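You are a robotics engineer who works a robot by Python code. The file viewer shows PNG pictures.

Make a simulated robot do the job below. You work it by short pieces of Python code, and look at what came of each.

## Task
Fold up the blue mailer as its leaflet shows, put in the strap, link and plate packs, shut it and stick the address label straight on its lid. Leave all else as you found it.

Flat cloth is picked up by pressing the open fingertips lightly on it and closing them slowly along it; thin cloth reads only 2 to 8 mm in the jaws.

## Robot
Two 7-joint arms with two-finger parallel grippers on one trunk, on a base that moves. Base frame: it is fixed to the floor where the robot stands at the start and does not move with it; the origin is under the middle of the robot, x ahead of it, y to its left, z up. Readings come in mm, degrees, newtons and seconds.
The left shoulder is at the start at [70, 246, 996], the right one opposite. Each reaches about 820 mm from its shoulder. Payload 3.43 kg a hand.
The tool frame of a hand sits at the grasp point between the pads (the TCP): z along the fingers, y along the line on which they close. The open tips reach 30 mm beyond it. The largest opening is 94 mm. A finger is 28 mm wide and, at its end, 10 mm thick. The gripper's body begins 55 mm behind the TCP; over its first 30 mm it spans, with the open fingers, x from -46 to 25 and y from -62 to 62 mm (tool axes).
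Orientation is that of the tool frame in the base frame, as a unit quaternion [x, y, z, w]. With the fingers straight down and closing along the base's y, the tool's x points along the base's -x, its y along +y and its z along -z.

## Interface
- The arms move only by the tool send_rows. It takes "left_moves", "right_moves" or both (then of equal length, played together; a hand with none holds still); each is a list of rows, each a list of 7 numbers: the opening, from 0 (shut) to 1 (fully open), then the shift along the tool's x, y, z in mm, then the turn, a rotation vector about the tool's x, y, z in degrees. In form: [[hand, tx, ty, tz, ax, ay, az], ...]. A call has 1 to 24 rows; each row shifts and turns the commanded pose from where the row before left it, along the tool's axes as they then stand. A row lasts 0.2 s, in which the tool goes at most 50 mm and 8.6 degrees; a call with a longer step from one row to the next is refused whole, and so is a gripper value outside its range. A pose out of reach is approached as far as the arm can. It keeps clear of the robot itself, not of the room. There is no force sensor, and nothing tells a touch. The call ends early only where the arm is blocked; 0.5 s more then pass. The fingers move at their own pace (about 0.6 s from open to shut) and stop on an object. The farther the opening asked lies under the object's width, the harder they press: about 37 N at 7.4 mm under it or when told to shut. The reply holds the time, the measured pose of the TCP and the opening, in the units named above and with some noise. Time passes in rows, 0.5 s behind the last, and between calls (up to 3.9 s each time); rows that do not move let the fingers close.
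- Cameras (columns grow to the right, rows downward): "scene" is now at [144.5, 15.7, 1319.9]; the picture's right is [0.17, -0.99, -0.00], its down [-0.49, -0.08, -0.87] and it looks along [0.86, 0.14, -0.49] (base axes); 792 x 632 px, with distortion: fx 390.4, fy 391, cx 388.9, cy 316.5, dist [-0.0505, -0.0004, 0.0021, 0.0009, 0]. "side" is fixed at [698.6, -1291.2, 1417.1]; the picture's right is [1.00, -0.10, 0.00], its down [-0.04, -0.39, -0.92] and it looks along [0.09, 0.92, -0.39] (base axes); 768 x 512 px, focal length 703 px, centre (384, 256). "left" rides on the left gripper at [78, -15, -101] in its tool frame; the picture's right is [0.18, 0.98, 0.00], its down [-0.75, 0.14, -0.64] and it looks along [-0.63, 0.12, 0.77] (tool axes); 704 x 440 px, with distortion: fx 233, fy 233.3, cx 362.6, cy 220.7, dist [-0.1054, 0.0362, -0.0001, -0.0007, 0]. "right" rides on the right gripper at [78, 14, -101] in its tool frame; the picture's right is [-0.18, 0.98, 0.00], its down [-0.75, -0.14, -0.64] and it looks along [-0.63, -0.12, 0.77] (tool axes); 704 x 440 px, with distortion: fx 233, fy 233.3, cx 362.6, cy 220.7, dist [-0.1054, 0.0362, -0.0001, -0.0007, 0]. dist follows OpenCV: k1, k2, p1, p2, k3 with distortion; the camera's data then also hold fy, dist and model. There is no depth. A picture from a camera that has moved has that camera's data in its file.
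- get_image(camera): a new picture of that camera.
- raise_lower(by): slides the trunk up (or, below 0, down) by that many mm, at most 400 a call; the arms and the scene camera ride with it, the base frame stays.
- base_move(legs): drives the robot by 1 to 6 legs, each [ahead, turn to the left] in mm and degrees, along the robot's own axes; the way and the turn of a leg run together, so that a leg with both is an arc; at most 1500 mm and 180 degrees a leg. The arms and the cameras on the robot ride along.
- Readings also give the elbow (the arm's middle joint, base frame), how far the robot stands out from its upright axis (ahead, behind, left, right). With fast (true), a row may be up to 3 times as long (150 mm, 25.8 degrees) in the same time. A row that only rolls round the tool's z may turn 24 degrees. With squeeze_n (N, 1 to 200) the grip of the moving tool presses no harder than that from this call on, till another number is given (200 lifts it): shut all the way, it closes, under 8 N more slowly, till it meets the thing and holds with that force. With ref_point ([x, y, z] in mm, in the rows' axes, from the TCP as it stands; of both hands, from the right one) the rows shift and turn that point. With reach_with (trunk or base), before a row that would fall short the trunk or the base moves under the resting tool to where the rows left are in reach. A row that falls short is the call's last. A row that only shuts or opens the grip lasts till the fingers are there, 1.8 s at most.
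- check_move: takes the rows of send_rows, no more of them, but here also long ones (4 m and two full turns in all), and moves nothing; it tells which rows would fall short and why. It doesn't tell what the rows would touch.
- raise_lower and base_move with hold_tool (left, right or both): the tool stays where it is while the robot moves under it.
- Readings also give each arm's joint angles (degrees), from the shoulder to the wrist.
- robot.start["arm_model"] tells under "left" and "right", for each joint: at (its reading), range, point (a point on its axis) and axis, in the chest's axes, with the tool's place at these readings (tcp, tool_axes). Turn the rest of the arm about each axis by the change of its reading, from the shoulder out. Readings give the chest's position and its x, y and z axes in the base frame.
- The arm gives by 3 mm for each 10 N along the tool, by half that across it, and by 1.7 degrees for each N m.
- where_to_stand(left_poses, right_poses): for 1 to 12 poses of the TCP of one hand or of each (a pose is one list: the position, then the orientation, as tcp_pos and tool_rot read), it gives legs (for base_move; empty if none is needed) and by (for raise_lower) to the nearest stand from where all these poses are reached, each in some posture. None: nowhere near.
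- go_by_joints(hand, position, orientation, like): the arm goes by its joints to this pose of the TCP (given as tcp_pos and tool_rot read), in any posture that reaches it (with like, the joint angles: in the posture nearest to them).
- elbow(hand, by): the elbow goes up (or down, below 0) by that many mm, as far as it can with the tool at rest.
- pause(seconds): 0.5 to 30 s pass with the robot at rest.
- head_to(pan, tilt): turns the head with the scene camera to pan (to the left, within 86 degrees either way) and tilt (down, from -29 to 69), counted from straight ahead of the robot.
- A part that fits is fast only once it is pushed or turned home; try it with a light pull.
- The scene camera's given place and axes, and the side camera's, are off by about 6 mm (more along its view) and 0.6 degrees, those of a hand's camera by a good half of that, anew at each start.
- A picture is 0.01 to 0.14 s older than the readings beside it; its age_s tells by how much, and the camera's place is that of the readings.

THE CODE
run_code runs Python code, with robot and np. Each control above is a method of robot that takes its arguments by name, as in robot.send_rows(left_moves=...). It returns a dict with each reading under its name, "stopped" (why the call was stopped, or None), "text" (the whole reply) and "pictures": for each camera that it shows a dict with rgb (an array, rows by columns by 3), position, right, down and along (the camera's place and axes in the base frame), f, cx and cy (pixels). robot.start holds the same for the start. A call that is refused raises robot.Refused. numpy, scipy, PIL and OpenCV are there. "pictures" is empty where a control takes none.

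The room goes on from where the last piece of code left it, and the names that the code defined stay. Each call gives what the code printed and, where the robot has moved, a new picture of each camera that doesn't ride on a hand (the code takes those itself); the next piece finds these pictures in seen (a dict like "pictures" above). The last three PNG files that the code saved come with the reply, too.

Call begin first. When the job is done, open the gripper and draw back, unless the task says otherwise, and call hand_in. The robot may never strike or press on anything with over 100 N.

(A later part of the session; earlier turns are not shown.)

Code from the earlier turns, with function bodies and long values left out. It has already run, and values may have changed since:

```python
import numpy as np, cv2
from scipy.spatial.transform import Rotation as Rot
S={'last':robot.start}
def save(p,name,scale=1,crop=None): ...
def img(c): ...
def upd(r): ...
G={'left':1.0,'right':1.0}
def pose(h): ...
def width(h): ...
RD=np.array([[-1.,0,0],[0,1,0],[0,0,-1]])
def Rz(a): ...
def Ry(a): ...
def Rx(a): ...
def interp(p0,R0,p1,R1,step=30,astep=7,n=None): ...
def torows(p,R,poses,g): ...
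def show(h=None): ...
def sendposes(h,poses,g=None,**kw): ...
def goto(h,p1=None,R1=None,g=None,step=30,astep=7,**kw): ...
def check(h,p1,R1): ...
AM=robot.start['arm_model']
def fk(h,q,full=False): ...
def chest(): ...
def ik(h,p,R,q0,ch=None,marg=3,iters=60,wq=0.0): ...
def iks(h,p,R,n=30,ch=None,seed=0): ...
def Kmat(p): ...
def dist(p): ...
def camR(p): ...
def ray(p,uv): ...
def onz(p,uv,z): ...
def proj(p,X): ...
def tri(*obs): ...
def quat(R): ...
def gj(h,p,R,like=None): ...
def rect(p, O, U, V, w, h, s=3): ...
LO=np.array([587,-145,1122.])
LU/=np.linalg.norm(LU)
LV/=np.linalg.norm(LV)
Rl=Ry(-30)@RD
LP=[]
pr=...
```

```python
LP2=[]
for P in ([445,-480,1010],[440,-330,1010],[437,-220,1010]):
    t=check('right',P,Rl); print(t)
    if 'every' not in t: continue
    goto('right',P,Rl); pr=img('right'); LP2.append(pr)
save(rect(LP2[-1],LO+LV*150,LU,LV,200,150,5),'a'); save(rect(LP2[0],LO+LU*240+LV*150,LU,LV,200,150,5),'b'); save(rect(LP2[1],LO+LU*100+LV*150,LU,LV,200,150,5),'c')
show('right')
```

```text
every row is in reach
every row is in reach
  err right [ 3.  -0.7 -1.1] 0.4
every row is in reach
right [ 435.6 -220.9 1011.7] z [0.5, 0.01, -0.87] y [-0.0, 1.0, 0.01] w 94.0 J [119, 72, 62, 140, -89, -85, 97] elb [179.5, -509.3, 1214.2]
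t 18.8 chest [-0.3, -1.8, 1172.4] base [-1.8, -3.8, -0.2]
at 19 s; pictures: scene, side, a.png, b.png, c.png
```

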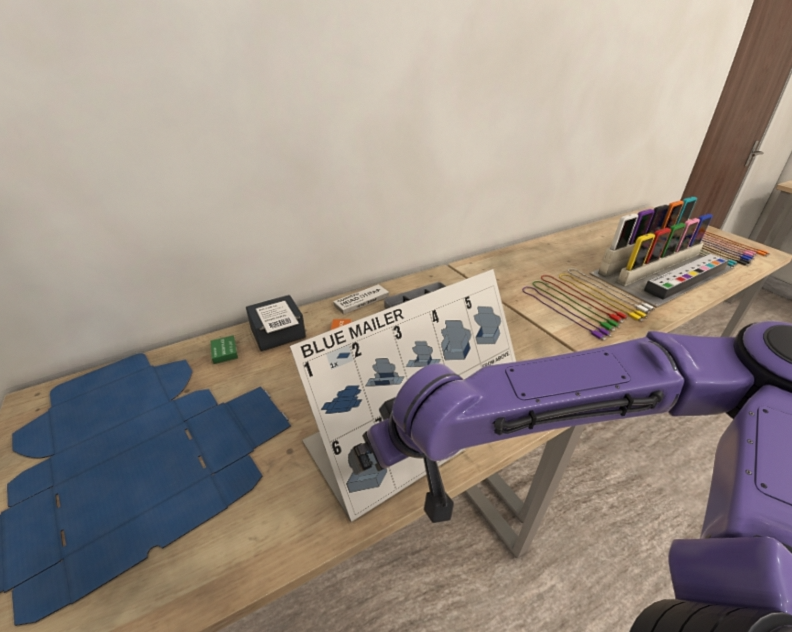

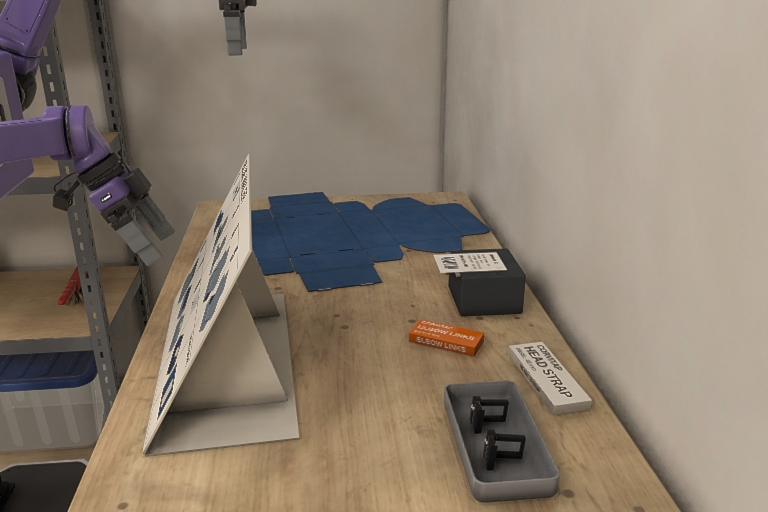

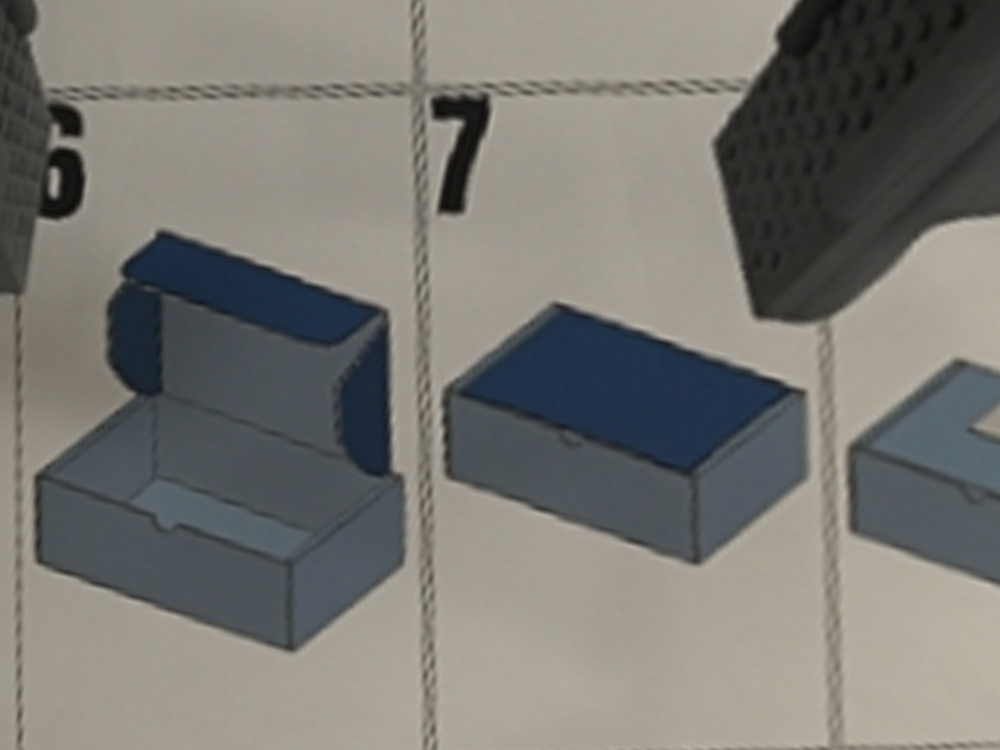

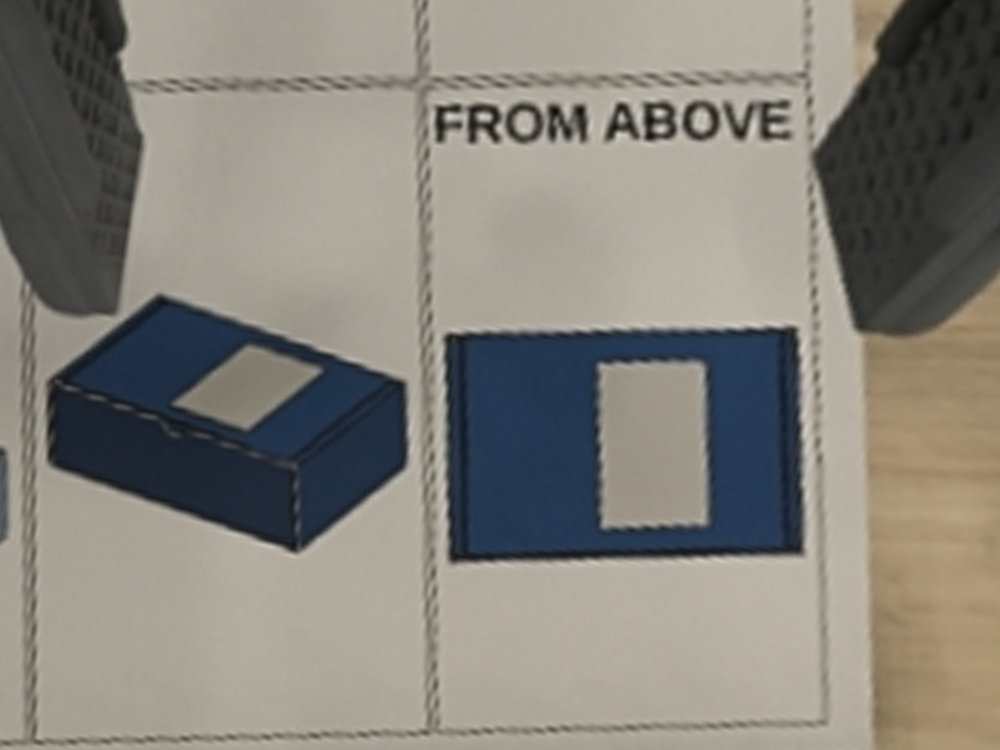

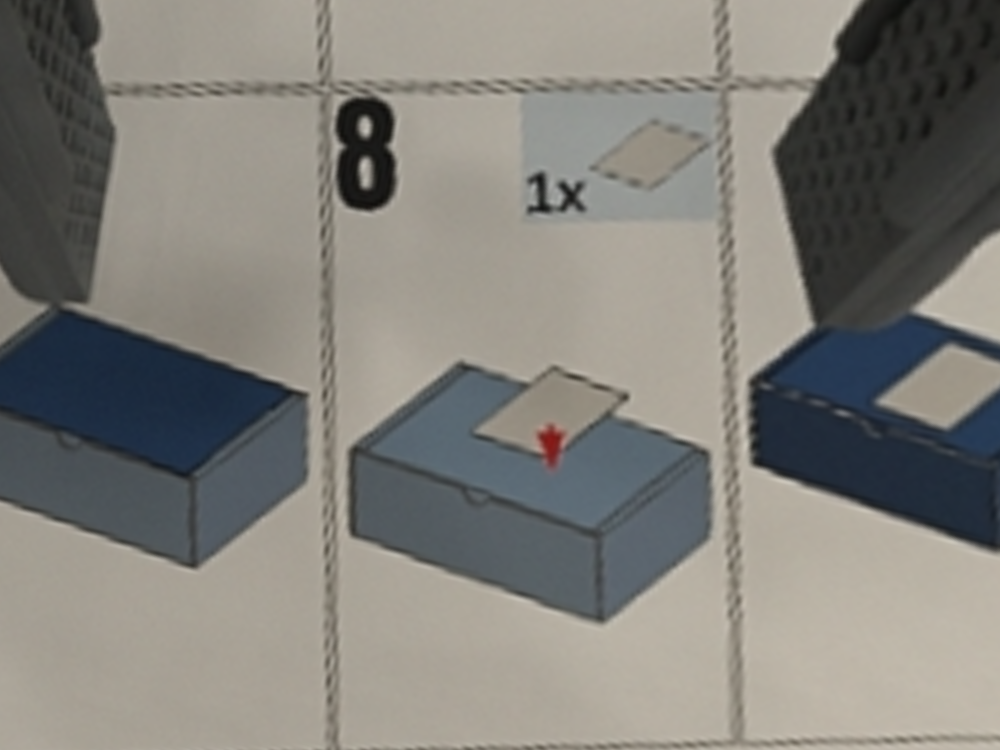

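```python
goto('right',[430,-260,1200],Ry(-20)@RD)
r=upd(robot.head_to(pan=8,tilt=42))
sc=img('scene'); pl=img('left')
TZ=860.
def top(p,x1=1150,x0=350,y1=600,y0=-300,z=None,s=1.1,grid=50):
    z=TZ+2 if z is None else z
    im=rect(p,[x1,y1,z],[0,-1,0],[-1,0,0],y1-y0,x1-x0,s).copy()
    if grid:
        for x in range(int(np.ceil(x0/grid))*grid,int(x1)+1,grid):
            v=int((x1-x)*s); cv2.line(im,(0,v),(12,v),(255,255,0),1); cv2.putText(im,str(x),(14,v+4),0,.38,(255,255,0),1)
            for y in range(int(np.ceil(y0/grid))*grid,int(y1)+1,grid):
                cv2.circle(im,(int((y1-y)*s),v),1,(255,255,0),-1)
        for y in range(int(np.ceil(y0/grid))*grid,int(y1)+1,grid):
            u=int((y1-y)*s); cv2.line(im,(u,0),(u,12),(255,255,0),1); cv2.putText(im,str(y),(u-12,24),0,.38,(255,255,0),1)
    return im
save(top(sc,x1=1250),'a'); save(top(pl,x1=1250),'b')
```

```text
at 22 s; pictures: scene, side, a.png, b.png
```

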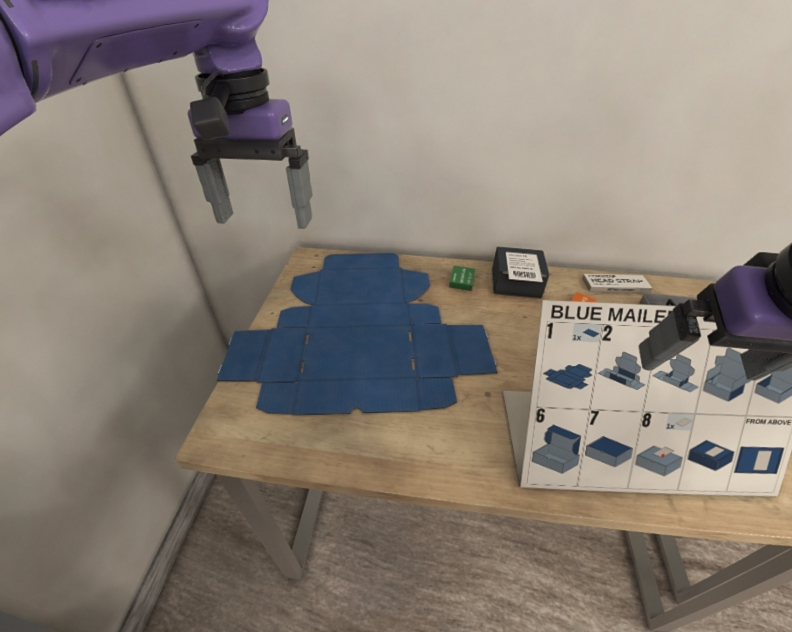

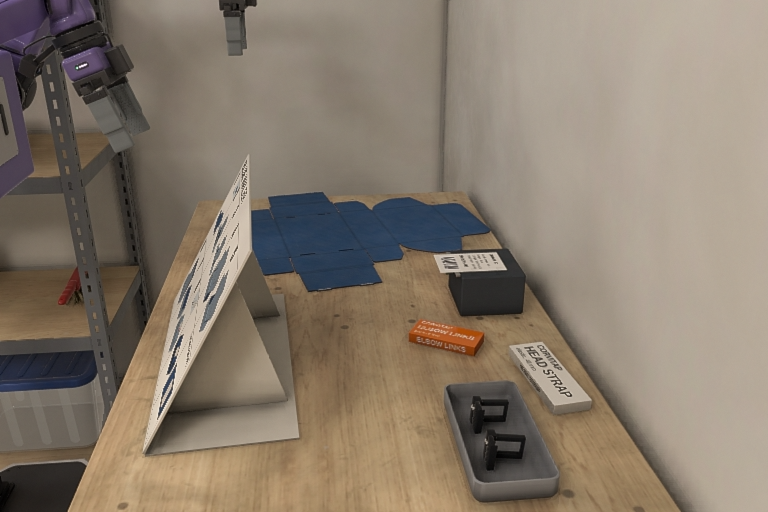

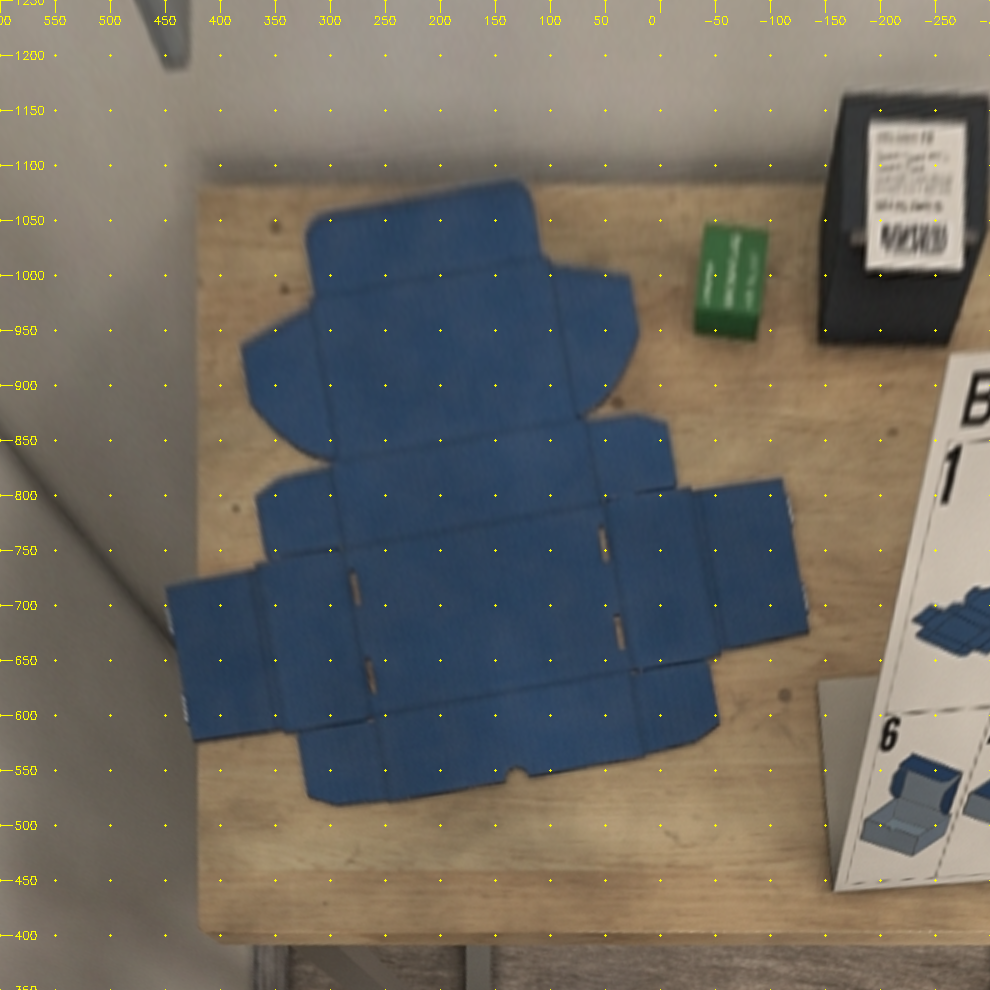

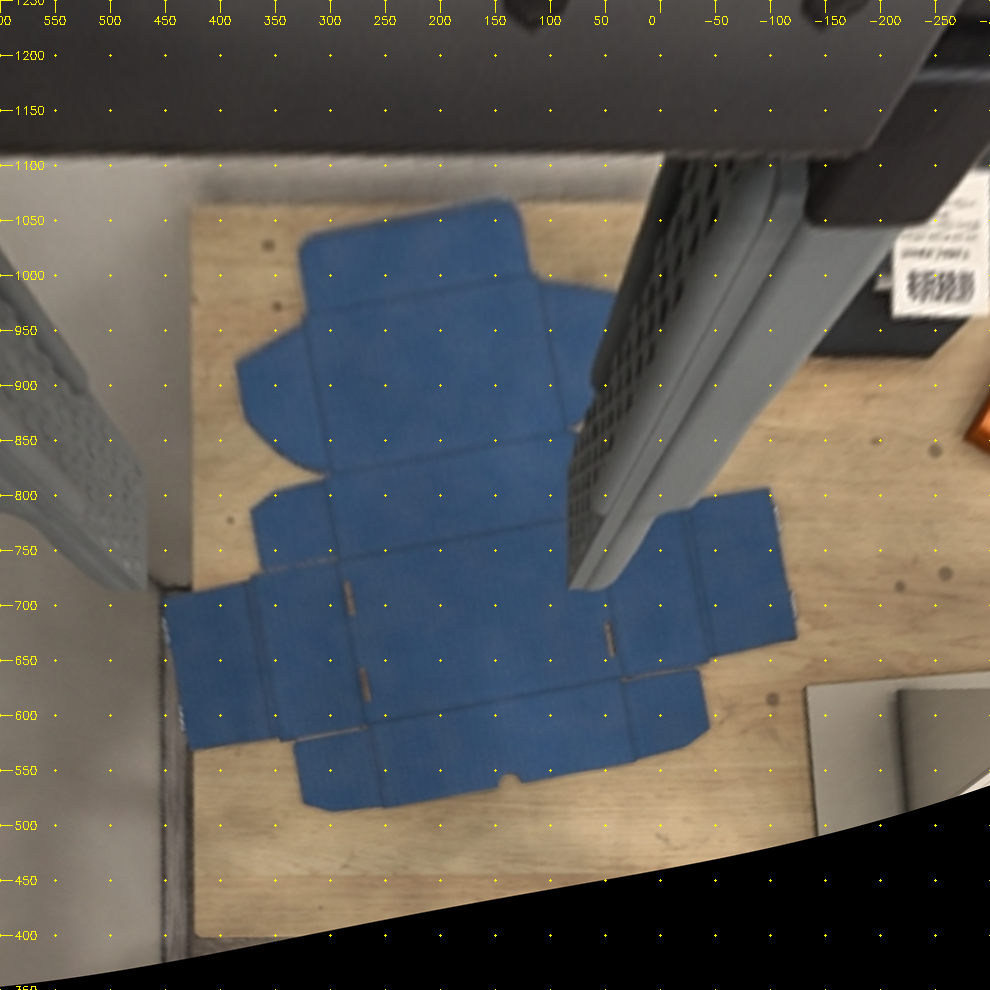

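```python
r=upd(robot.head_to(pan=0,tilt=69)); p1=img('scene'); save(p1,'a')
r=upd(robot.head_to(pan=70,tilt=45)); p2=img('scene'); save(p2,'b')
r=upd(robot.head_to(pan=-70,tilt=55)); p3=img('scene'); save(p3,'c')
r=upd(robot.head_to(pan=8,tilt=42))
print(r['stands out'], r['trunk travel left (down, up)'])
```

```text
[610.0, 272.0, 309.0, 575.0] [-756.0, 84.0]
at 30 s; pictures: scene, side, a.png, b.png, c.png
```

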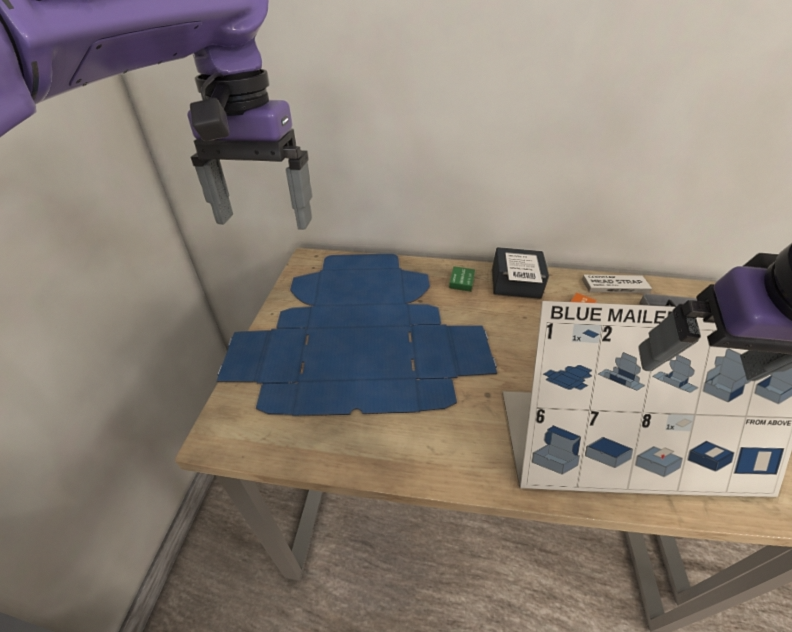

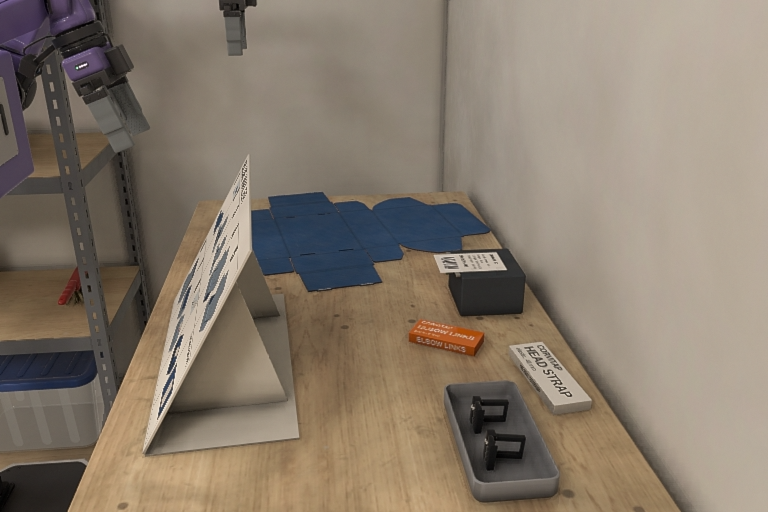

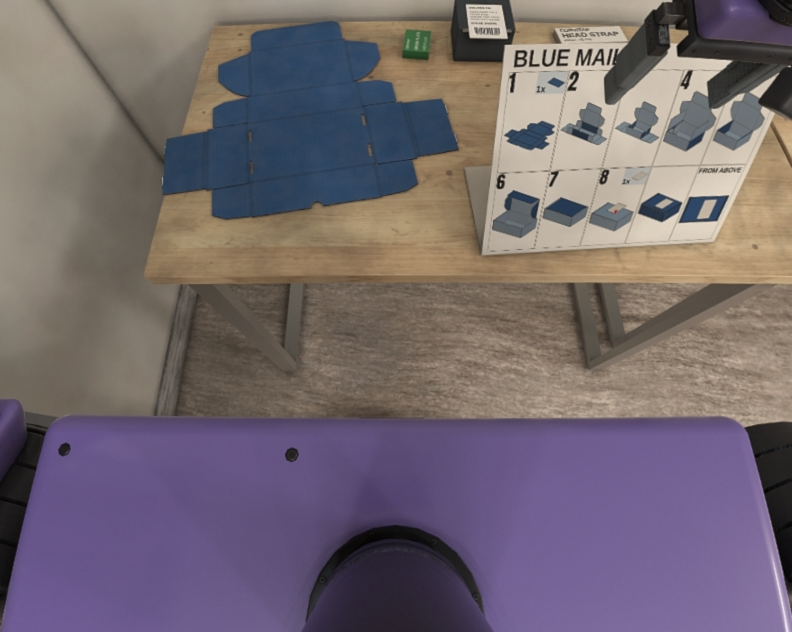

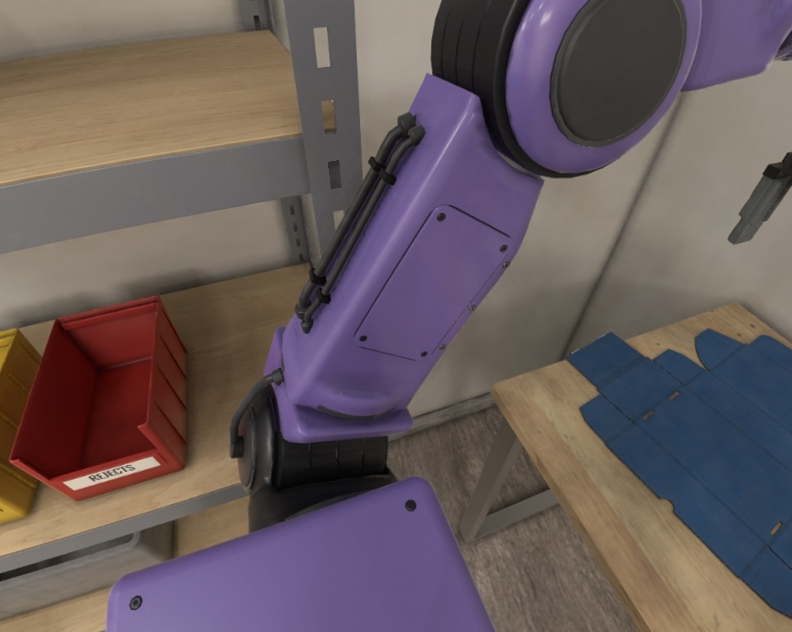

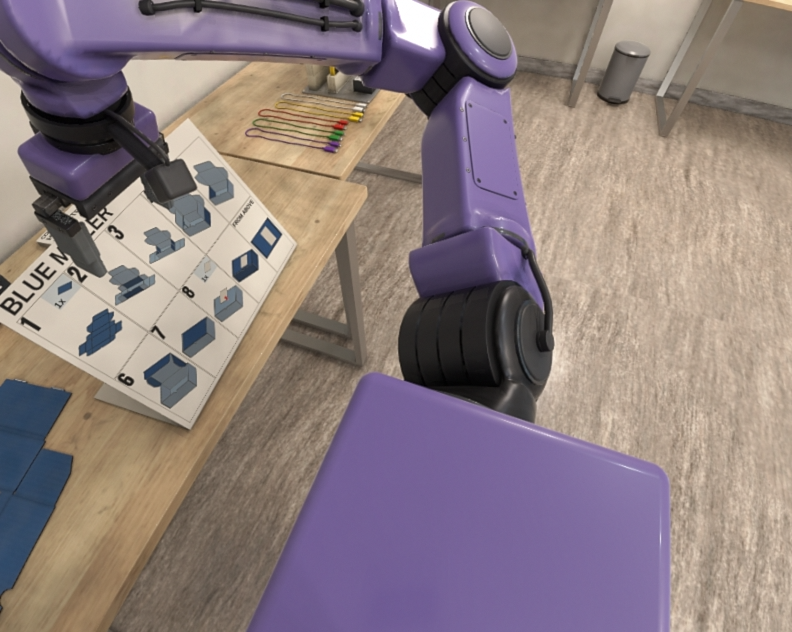

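```python
sd=seen['side']
def hor(p,uv):
    d=ray(p,uv)[0]; return np.array(p['position'])[:2], d[:2]/np.linalg.norm(d[:2])
def inter(a,b):
    t=np.linalg.solve(np.c_[a[1],-b[1]],b[0]-a[0]); return a[0]+t[0]*a[1]
print('near post right edge',inter(hor(sd,(88,250)),hor(p2,(358,100))))
print('far post',inter(hor(sd,(130,250)),hor(p2,(303,230))))
print('left leg foot',onz(p1,(290,372),0),'right',onz(p1,(592,368),0))
print('wall/floor',onz(p1,(178,400),0),onz(p1,(193,300),0))
print('table fl corner',onz(p1,(146,275),860),onz(p1,(700,275),860))
print('chest front', [onz(p1,(400,418),z) for z in (1250,1280,1300)])
save(sd,'a',2.5,(0,0,300,512))
print(robot.where_to_stand(left_poses=[[950,200,900,0,1,0,0]],right_poses=[[950,0,900,0,1,0,0]])['text'])
```

```text
near post right edge [147.2 320.3]
far post [139.3 691.9]
left leg foot [445.3 372.8   0. ] right [ 457.9 -776.4    0. ]
wall/floor [337.9 785.5   0. ] [743.2 801.2   0. ]
table fl corner [412.1 415.7 860. ] [ 412.1 -539.5  860. ]
chest front [array([ 130.7,   -5.6, 1250. ]), array([ 127.2,   -4.7, 1280. ]), array([ 124.9,   -4.2, 1300. ])]
legs: [[375.0, 0.0]]
by: 0.0
at 30 s; pictures: scene, side, a.png
```

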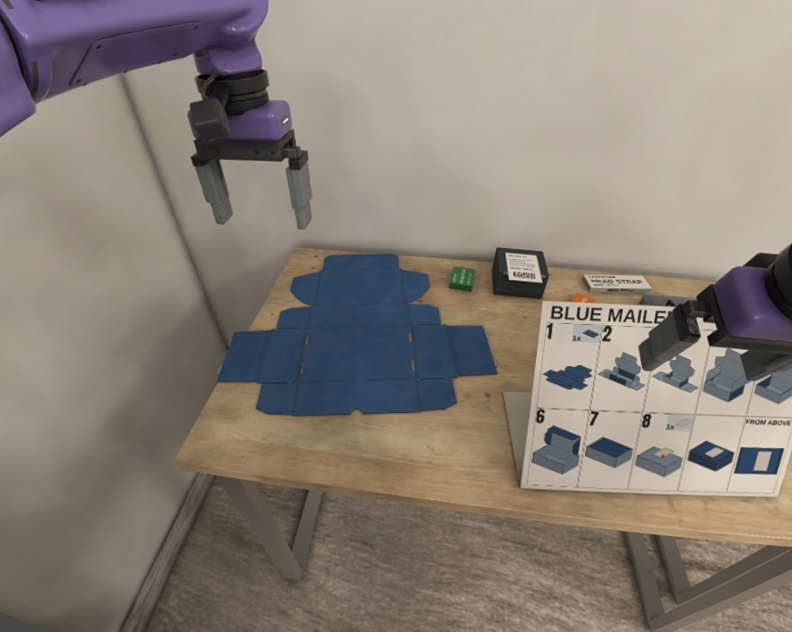

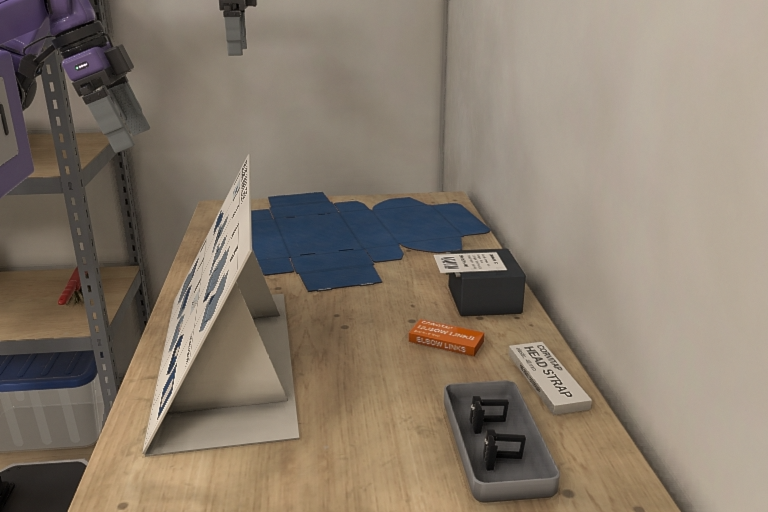

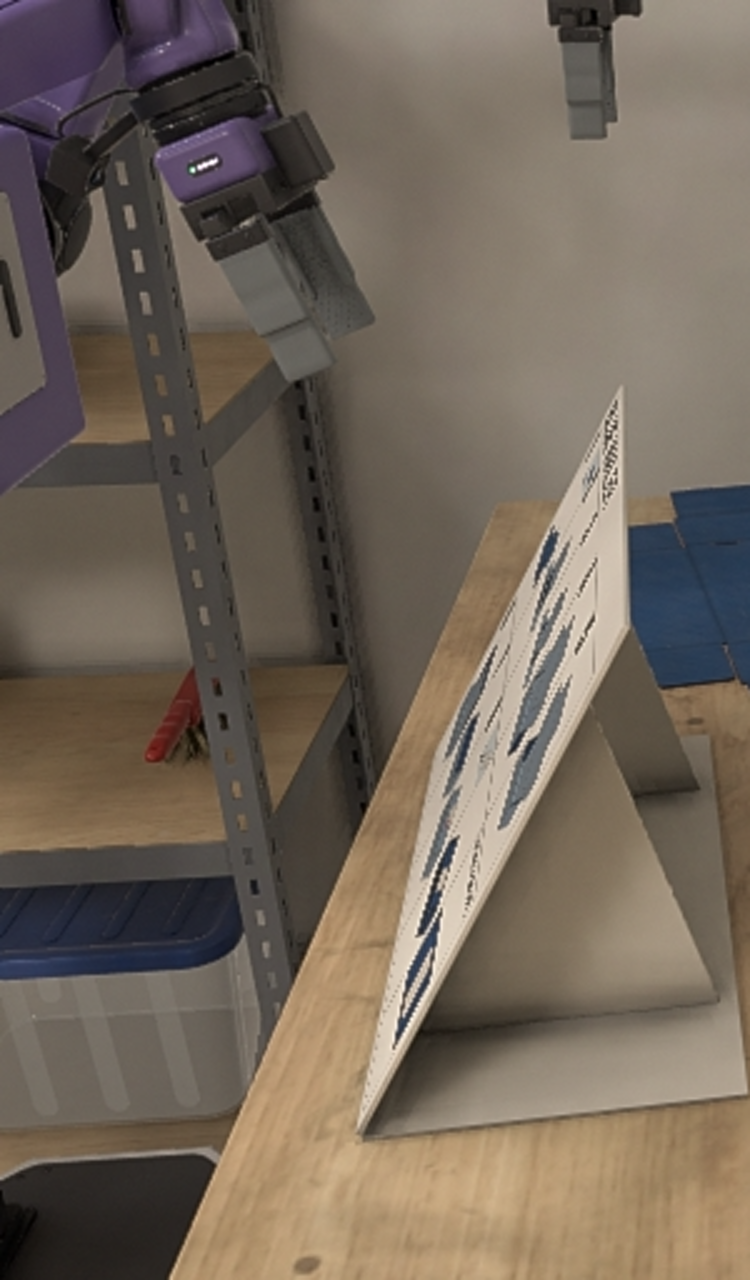

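```python
import time
goto('right',[420,-150,1250],Ry(-15)@RD)
show()
r=upd(robot.base_move(legs=[[200,0]])); print(r['text'])
```

```text
left [ 550.3  230.1 1264.6] z [0.0, 0.0, -1.0] y [0.0, 1.0, 0.0] w 94.0 J [156, 2, 6, 67, 30, -108, 39] elb [214.1, 255.2, 1427.9]
right [ 420.2 -149.4 1251.1] z [0.26, 0.0, -0.97] y [0.01, 1.0, 0.01] w 94.0 J [144, 45, 75, 110, -23, -114, 101] elb [209.9, -430.5, 1352.2]
t 31.5 chest [-0.7, -0.5, 1176.1] base [-1.8, -3.8, -0.2]
clock: 33.8
left_tcp_pos: [747.3, 230.3, 1265.8]
left_tool_rot: [0.001, 1.0, 0.0, 0.001]
left_grip_width: 94.0
left_joint angles: [155.6, 2.3, 5.9, 66.6, 30.3, -108.5, 39.3]
left_elbow: [416.8, 252.8, 1428.5]
right_tcp_pos: [616.6, -149.8, 1250.6]
right_tool_rot: [0.004, 0.991, 0.002, 0.131]
right_grip_width: 94.0
right_joint angles: [143.6, 45.4, 75.3, 110.2, -22.5, -114.6, 100.6]
right_elbow: [406.3, -433.2, 1349.8]
trunk travel left (down, up): [-757.0, 83.0]
robot x, y, heading: [200.6, 0.3, -0.3]
stands out: [608.0, 272.0, 309.0, 503.0]
chest position: [196.7, -0.2, 1176.4]
chest axes: [[1.0, -0.0015, 0.0011], [0.0015, 1.0, 0.0], [-0.0011, 0.0, 1.0]]
head pan, tilt: [7.9, 41.9]
at 34 s; pictures: scene, side
```

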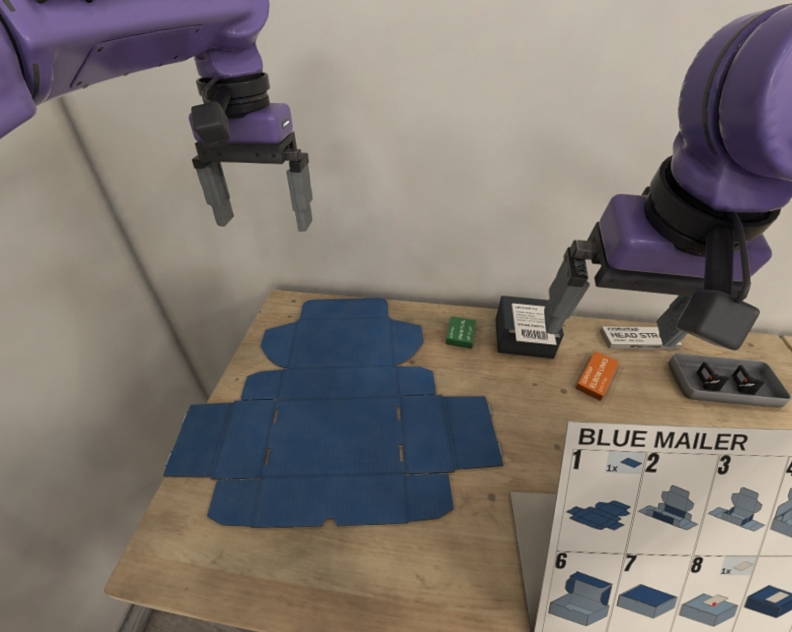

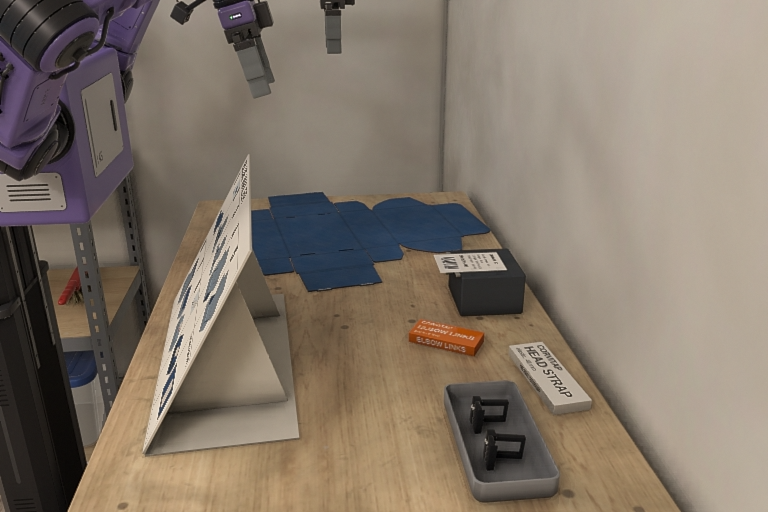

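```python
ps=[img('left') for i in range(5)]
print(S['last'].keys())
np.set_printoptions(precision=4)
for p in ps: print(p['position'],p['along'])
np.set_printoptions(precision=1)
for i in range(3):
    r=upd(robot.pause(seconds=0.5)); print(r['left_tcp_pos'],r['left_tool_rot'])
CAL={'left':[],'right':[],'scene':[],'side':[]}
def RY(yaw,tilt=0): return Rz(yaw)@Ry(-tilt)@RD
for P,R_ in [([680,220,1080],RY(0,0)),([640,150,1000],RY(0,-10)),([680,250,1020],RY(-35,0)),([700,150,1020],RY(-70,0)),([640,150,1050],RY(30,0))]:
    t=check('left',P,R_); print(t)
    if 'every' in t:
        goto('left',P,R_); CAL['left'].append(img('left')); show('left')
save(CAL['left'][1]['rgb'][::-1,::-1],'a',1.6)
```

```text
dict_keys(['stopped', 'text', 'taken', 'pictures'])
[ 668.7  216.1 1365.7] [ 0.6327  0.1183 -0.7653]
[ 668.7  216.1 1365.7] [ 0.6327  0.1183 -0.7653]
[ 668.7  216.1 1365.7] [ 0.6327  0.1183 -0.7653]
[ 668.7  216.1 1365.7] [ 0.6327  0.1183 -0.7653]
[ 668.7  216.1 1365.7] [ 0.6327  0.1183 -0.7653]
[748.4, 229.7, 1263.3] [0.001, 1.0, 0.0, 0.0]
[748.9, 229.7, 1263.0] [0.001, 1.0, 0.0, 0.0]
[749.2, 229.6, 1263.3] [0.001, 1.0, 0.0, 0.0]
every row is in reach
left [ 678.3  219.3 1079.1] z [0.0, 0.0, -1.0] y [0.0, 1.0, 0.0] w 94.0 J [161, 1, 5, 106, 14, -64, 23] elb [393.6, 250.1, 1441.9]
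t 37.4 chest [198.3, -0.7, 1176.3] base [200.6, 0.3, -0.3]
every row is in reach
left [638.8 150.8 999.4] z [-0.18, 0.0, -0.98] y [0.0, 1.0, 0.0] w 94.0 J [151, -6, 12, 108, 18, -61, 29] elb [434.3, 212.0, 1418.1]
t 38.8 chest [198.3, -0.6, 1176.3] base [200.6, 0.3, -0.3]
every row is in reach
left [ 680.4  248.7 1022. ] z [0.01, -0.0, -1.0] y [0.57, 0.82, 0.0] w 94.0 J [154, 12, 6, 109, -3, -55, -7] elb [421.6, 299.2, 1418.1]
t 40.6 chest [198.4, -1.0, 1176.3] base [200.6, 0.3, -0.3]
every row is in reach
  err left [3.  1.8 0.1] 0.3
left [ 703.   151.8 1020.1] z [-0.0, -0.0, -1.0] y [0.94, 0.34, -0.0] w 94.0 J [145, 9, 22, 100, -8, -60, -24] elb [455.9, 278.3, 1397.8]
t 42.4 chest [198.5, -0.7, 1176.3] base [200.6, 0.3, -0.3]
every row is in reach
  err left [-2.1  0.6 -1.5] 0.2
left [ 637.9  150.6 1048.5] z [-0.0, 0.0, -1.0] y [-0.5, 0.86, 0.0] w 94.0 J [164, -10, 11, 115, 24, -56, 52] elb [371.4, 192.1, 1440.8]
t 46.0 chest [198.3, -1.0, 1176.1] base [200.6, 0.3, -0.3]
at 46 s; pictures: scene, side, a.png
```

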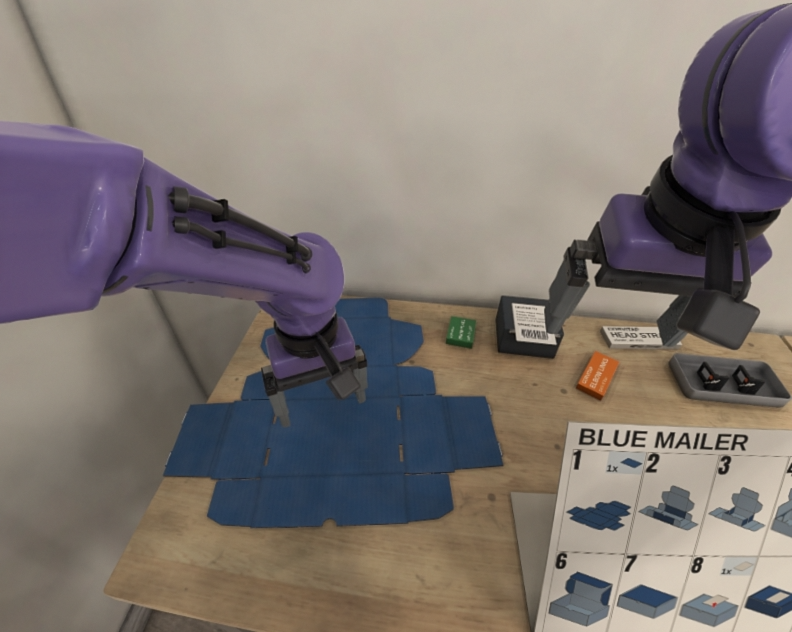

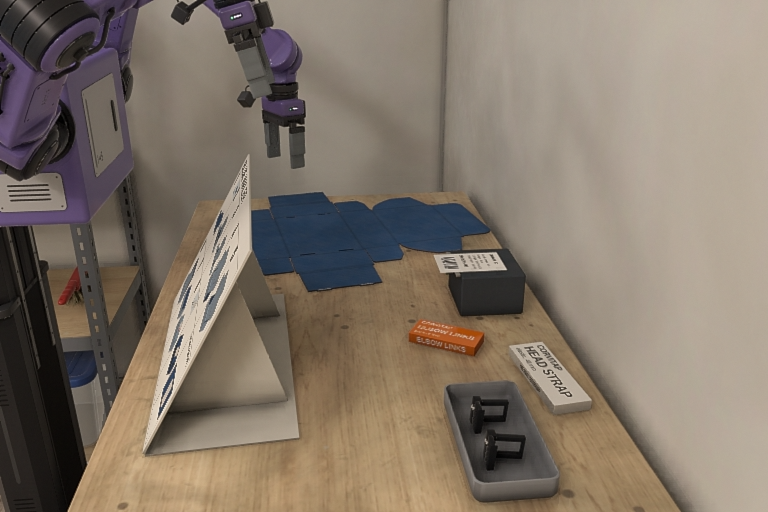

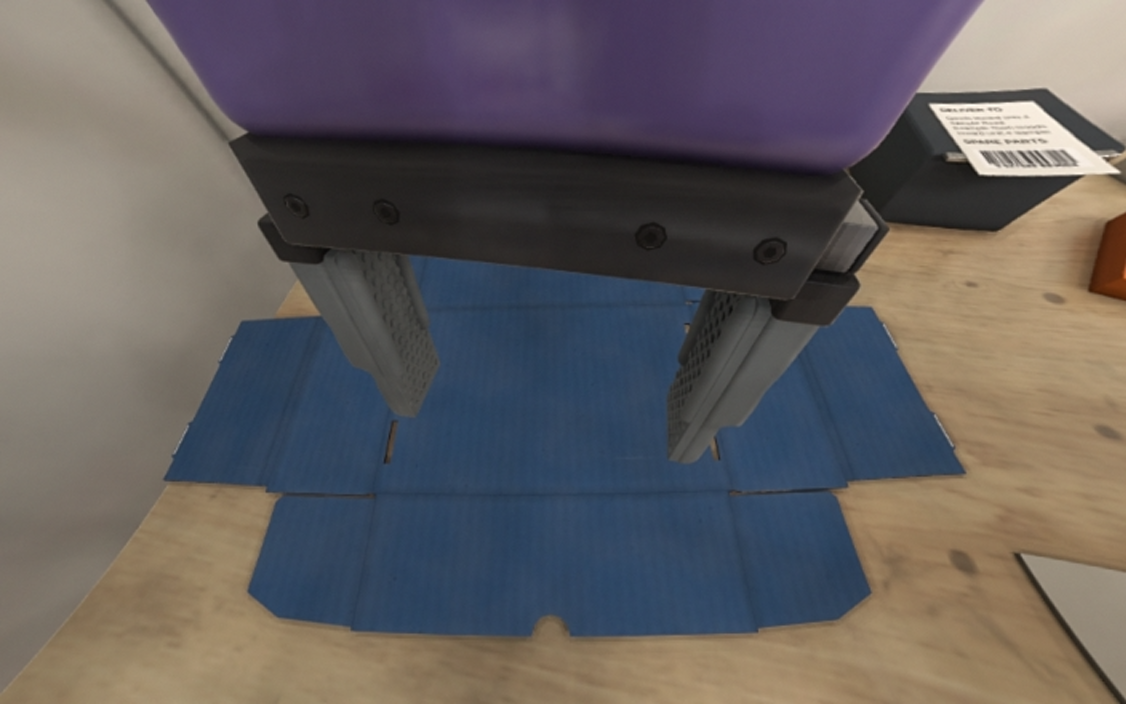

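```python
CMD={}
def sync(h=None,n=2):
    hs=[h] if h else ['left','right']; acc={k:[] for k in hs}
    for i in range(n):
        upd(robot.pause(seconds=0.5))
        for k in hs: acc[k].append(pose(k))
    for k in hs:
        CMD[k]=(np.mean([a[0] for a in acc[k]],0), Rot.from_matrix([a[1] for a in acc[k]]).mean().as_matrix())
def cmd(h): return CMD[h][0].copy(),CMD[h][1].copy()
def dev(h):
    p,R=pose(h); c,C=CMD[h]
    return p-c, np.degrees(Rot.from_matrix(R@C.T).as_rotvec())
def send2(pl=None,pr=None,gl=None,gr=None,**kw):
    P={'left':pl,'right':pr}; GG={'left':gl,'right':gr}
    n=max(len(v) for v in P.values() if v is not None); rows={}
    for h in P:
        if P[h] is None: continue
        P[h]=list(P[h])+[P[h][-1]]*(n-len(P[h]))
        g=G[h] if GG[h] is None else GG[h]
        if isinstance(g,(list,np.ndarray)): g=list(g)+[g[-1]]*(n-len(g))
        rows[h]=torows(*CMD[h],P[h],g)
    for i in range(0,n,24):
        r=upd(robot.send_rows(**{h+'_moves':rows[h][i:i+24] for h in rows},**kw))
        j=min(i+24,n)-1
        for h in rows: CMD[h]=(np.array(P[h][j][0],float),P[h][j][1]); G[h]=rows[h][j][0]
        if r['stopped']:
            print('STOPPED',r['stopped']); print(r['text'][:400])
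            for h in rows: CMD[h]=pose(h)
            return False
    return True
def sendposes(h,poses,g=None,**kw):
    return send2(pl=poses,gl=g,**kw) if h=='left' else send2(pr=poses,gr=g,**kw)
def goto(h,p1=None,R1=None,g=None,step=30,astep=7,quiet=False,**kw):
    p,R=cmd(h)
    p1=p if p1 is None else np.array(p1,float); R1=R if R1 is None else R1
    ok=sendposes(h,interp(p,R,p1,R1,step,astep),g,**kw)
    d,a=dev(h)
    if not quiet and (np.linalg.norm(d)>2.5 or np.linalg.norm(a)>1.5): print('  dev',h,d,a)
    return ok
def gj(h,p,R,like=None):
    kw={} if like is None else {'like':[float(x) for x in like]}
    r=upd(robot.go_by_joints(hand=h,position=[float(x) for x in p],orientation=quat(R),**kw))
    if r['stopped']: print('STOPPED',r['stopped'])
    sync(h); return r
sync()
print(CMD)
goto('left',[640,330,1120],RY(0,0)); print(dev('left')); upd(robot.pause(seconds=0.5)); print(dev('left'))
goto('left',[700,330,1060],RY(-20,0)); print(dev('left')); upd(robot.pause(seconds=0.5)); print(dev('left')); CAL['left'].append(img('left'))
goto('left',[600,400,1150],RY(0,0)); print(dev('left')); upd(robot.pause(seconds=0.5)); print(dev('left')); CAL['left'].append(img('left'))
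r=upd(robot.raise_lower(by=50)); sync(); show()
for P,R_ in [([680,50,1200],RY(20,0)),([680,50,1050],RY(20,0))]:
    print(check('right',P,R_))
```

```text
{'left': (array([ 638. ,  150.8, 1048.3]), array([[-0.9, -0.5, -0. ],
       [-0.5,  0.9, -0. ],
       [ 0. , -0. , -1. ]])), 'right': (array([ 618.2, -150.8, 1249.8]), array([[-1. ,  0. ,  0.3],
       [ 0. ,  1. ,  0. ],
       [-0.3,  0. , -1. ]]))}
  dev left [ 1.9 -2.1  2.8] [-0.1  0.1  0.1]
(array([ 1.9, -2.1,  2.8]), array([-0.1,  0.1,  0.1]))
(array([ 1.9, -1.6,  2.5]), array([-0.1,  0.2,  0.2]))
(array([-0.5, -0.1,  1.4]), array([ 0.1, -0. ,  0.3]))
(array([-0.4, -0.1,  1.3]), array([ 0.1, -0.1,  0.4]))
(array([ 0.6, -0.8,  2.2]), array([ 0. , -0.1, -0.2]))
(array([ 0.6, -1.2,  2.4]), array([ 0. , -0.1, -0.2]))
left [ 601.6  398.4 1201.3] z [0.0, -0.0, -1.0] y [0.0, 1.0, 0.0] w 94.0 J [170, -10, -32, 112, 37, -77, -16] elb [347.6, 212.4, 1504.9]
right [ 618.4 -149.1 1299.8] z [0.26, 0.0, -0.97] y [0.01, 1.0, 0.01] w 94.0 J [144, 45, 75, 110, -22, -115, 101] elb [406.2, -433.0, 1401.8]
t 55.8 chest [198.7, -0.5, 1225.3] base [200.6, 0.3, -0.3]
every row is in reach
every row is in reach
at 56 s; pictures: scene, side
```

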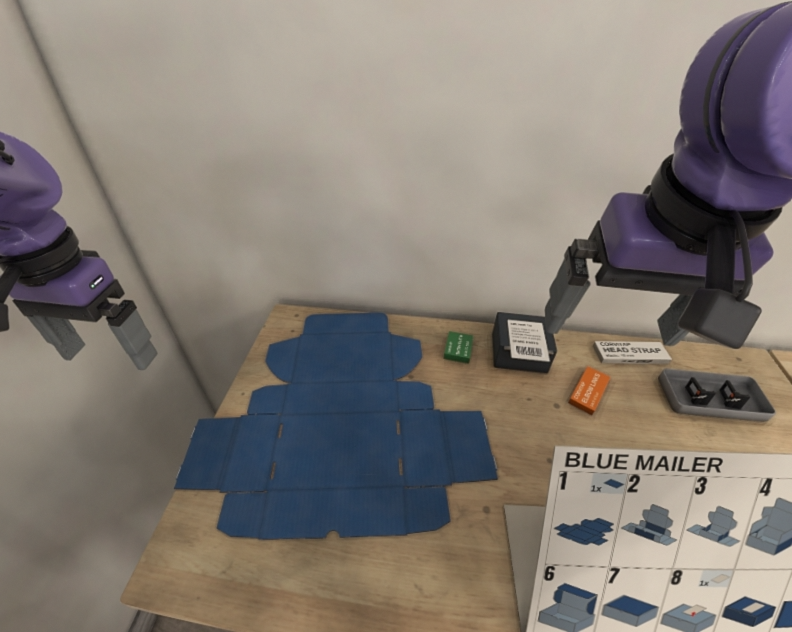

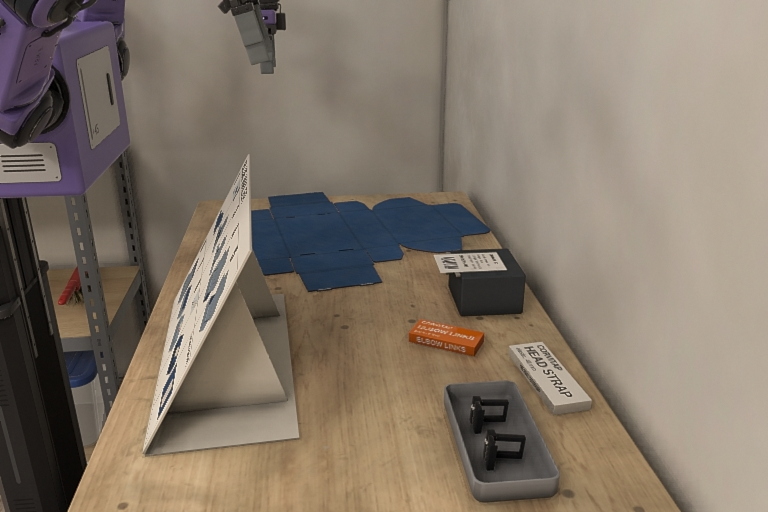

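```python
def d_poly2(P,poly):
    poly=np.array(poly,float); d=np.full(len(P),1e9); ins=np.ones(len(P),bool)
    for a,b in zip(poly,np.roll(poly,-1,0)):
        e=b-a; t=np.clip((P-a)@e/(e@e),0,1); d=np.minimum(d,np.linalg.norm(P-a-t[:,None]*e,axis=1))
        ins&=(e[0]*(P[:,1]-a[1])-e[1]*(P[:,0]-a[0]))>=0
    return np.where(ins,0,d)
def d_box(P,lo,hi): return np.linalg.norm(np.maximum(0,np.maximum(np.array(lo)-P,P-np.array(hi))),axis=1)
def d_leaf(P):
    Q=P.copy(); Q[:,0]-= 0.054*(-145-np.minimum(P[:,1],-145))
    a=d_poly2(Q[:,[0,2]],[(443,860),(640,860),(592,1126),(583,1126)]); b=np.maximum(0,np.maximum(P[:,1]+138,-585-P[:,1]))
    return np.hypot(a,b)
OBS={'leaf':d_leaf,'shelf':lambda P:d_box(P,[-900,325,0],[150,800,2000]),'wallL':lambda P:780-P[:,1],'wallB':lambda P:1100-P[:,0],
     'table':lambda P:d_box(P,[400,-900,825],[1085,422,860]),'disp':lambda P:d_box(P,[890,-275,860],[1065,-135,950])}
def handpts(h,p,R):
    s=-1 if h=='left' else 1
    L=[([x,y,z],0) for x in(-46,25) for y in(-62,0,62) for z in(-55,-85)]
    L+=[([x,y,z],0) for x in(-66,35) for y in(-58,58) for z in(-85,-125)]
    L+=[([85,s*15,-108],26),([0,0,-140],45),([0,0,-190],52)]
    return np.array([p+R@np.array(a,float) for a,_ in L]),np.array([r for _,r in L],float)
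def armpts(h,q,ch=None):
    c,C=chest() if ch is None else ch
    P,Q,pts,_=fk(h,q,True); pts=pts@C.T+c; P=C@P+c; Q=C@Q
    t=np.linspace(0,1,7)[:,None]
    A=np.vstack([pts[1]+(pts[3]-pts[1])*t,pts[4]+(pts[5]-pts[4])*t]); r=np.r_[[62]*7,[48]*7]
    B,rb=handpts(h,P,Q); return np.vstack([A,B]),np.r_[r,rb]
def clear(h,q,ch=None):
    A,r=armpts(h,q,ch); return {k:int((f(A)-r).min()) for k,f in OBS.items()}
def joints(h): return np.array(S['st'][h+'_joint angles'],float)
def sim(h,poses,q0=None,ch=None,verbose=True):
    q=joints(h) if q0 is None else q0; worst={}; emax=0; rg=np.array(AM[h]['range']); mm=1e9
    for p,R in poses:
        q,e,pts=ik(h,p,R,q,ch,marg=1); emax=max(emax,e)
        for k,v in clear(h,q,ch).items(): worst[k]=min(worst.get(k,1e9),v)
    if verbose: print('sim',h,'err',round(emax,1),'q',np.round(q).astype(int).tolist(),{k:v for k,v in worst.items() if v<80})
    return q,emax,worst
def path(h,*wps,step=30,astep=7,start=None):
    p,R=cmd(h) if start is None else start; out=[]
    for q,Q in wps:
        q=p if q is None else np.array(q,float); Q=R if Q is None else Q
        out+=interp(p,R,q,Q,step,astep); p,R=q,Q
    return out
print(clear('right',joints('right')),clear('left',joints('left')))
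def anchor(h):
    p,R=cmd(h); r=upd(robot.go_by_joints(hand=h,position=[float(x) for x in p],orientation=quat(R),like=joints(h).tolist()))
    if r['stopped']: print(r['stopped'])
anchor('left'); anchor('right'); print(dev('left'),dev('right'))
W=[([680,50,1200],RY(20,0)),([680,50,1050],RY(20,0)),([640,100,1000],RY(0,-10)),([700,50,1020],RY(60,0)),([720,20,1020],RY(-20,0)),([760,0,1050],RY(0,10))]
q=None; st=None
for w in W:
    q,_,_=sim('right',path('right',w,start=st),q); st=(np.array(w[0],float),w[1])
```

```text
{'leaf': 220, 'shelf': 521, 'wallL': 867, 'wallB': 439, 'table': 326, 'disp': 479} {'leaf': 440, 'shelf': 81, 'wallL': 319, 'wallB': 432, 'table': 326, 'disp': 612}
(array([0.3, 0.3, 0.3]), array([-0.,  0.,  0.])) (array([-0.9,  0.3,  0.1]), array([-0., -0., -0.]))
sim right err 0.0 q [120, 5, 79, 74, -23, -111, 82] {}
sim right err 0.0 q [107, 7, 73, 83, -43, -93, 79] {}
sim right err 0.0 q [102, -4, 69, 74, -35, -91, 97] {}
sim right err 0.0 q [97, 6, 79, 78, -51, -98, 40] {'leaf': 69}
sim right err 0.1 q [107, 7, 65, 77, -43, -87, 108] {'leaf': 72}
sim right err 0.0 q [108, 11, 69, 79, -53, -86, 89] {}
at 57 s; pictures: scene, side
```

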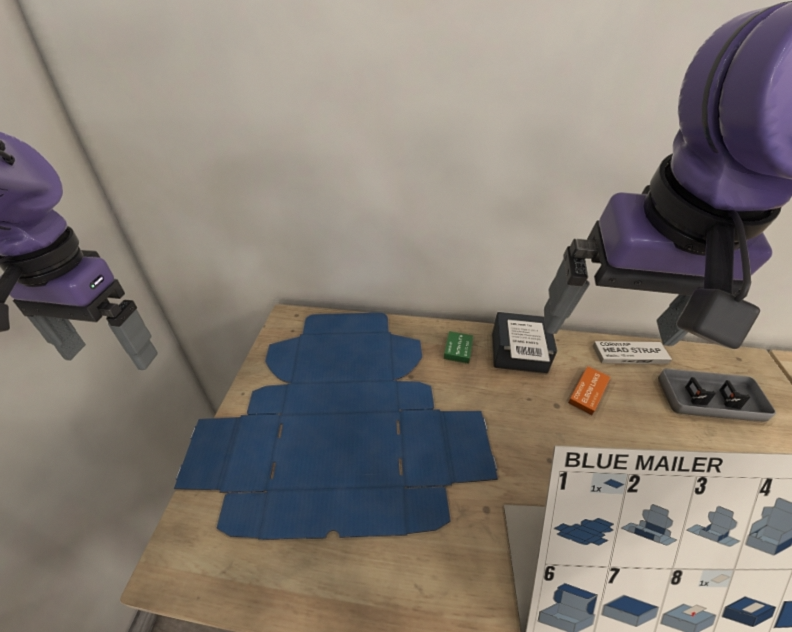

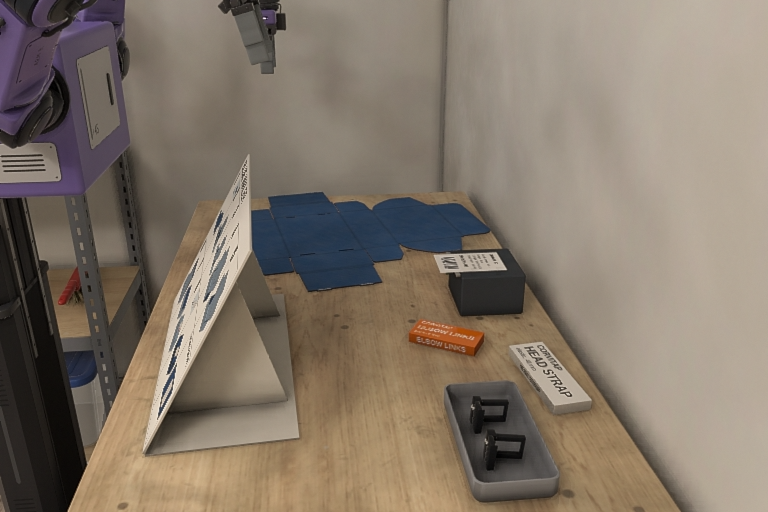

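```python
CAL['scene'].append(img('scene')); CAL['side'].append(img('side'))
for w in W:
    q,e,ws=sim('right',path('right',w),verbose=False)
    if ws['leaf']<35: print('skip',ws); continue
    goto('right',*w); CAL['right'].append(img('right')); print(dev('right')[0], np.round(joints('right')), clear('right',joints('right'))['leaf'])
save(CAL['right'][-1]['rgb'][::-1,::-1],'a',1.6)
```

```text
[ 0.4  0.9 -1.3] [ 121.    5.   77.   74.  -22. -110.   81.] 187
[ 1.4 -0.1 -0.6] [107.   7.  72.  83. -43. -93.  79.] 110
[-0.6  0.2 -1.5] [103.  -4.  68.  74. -34. -90.  96.] 85
[-0.9  0.1  0.6] [ 96.   7.  80.  78. -52. -98.  40.] 69
[ 0.8 -0.1  0.2] [107.   6.  64.  77. -42. -85. 108.] 101
[ 1.2  0.  -1.1] [108.  11.  68.  78. -53. -85.  89.] 113
at 69 s; pictures: scene, side, a.png
```

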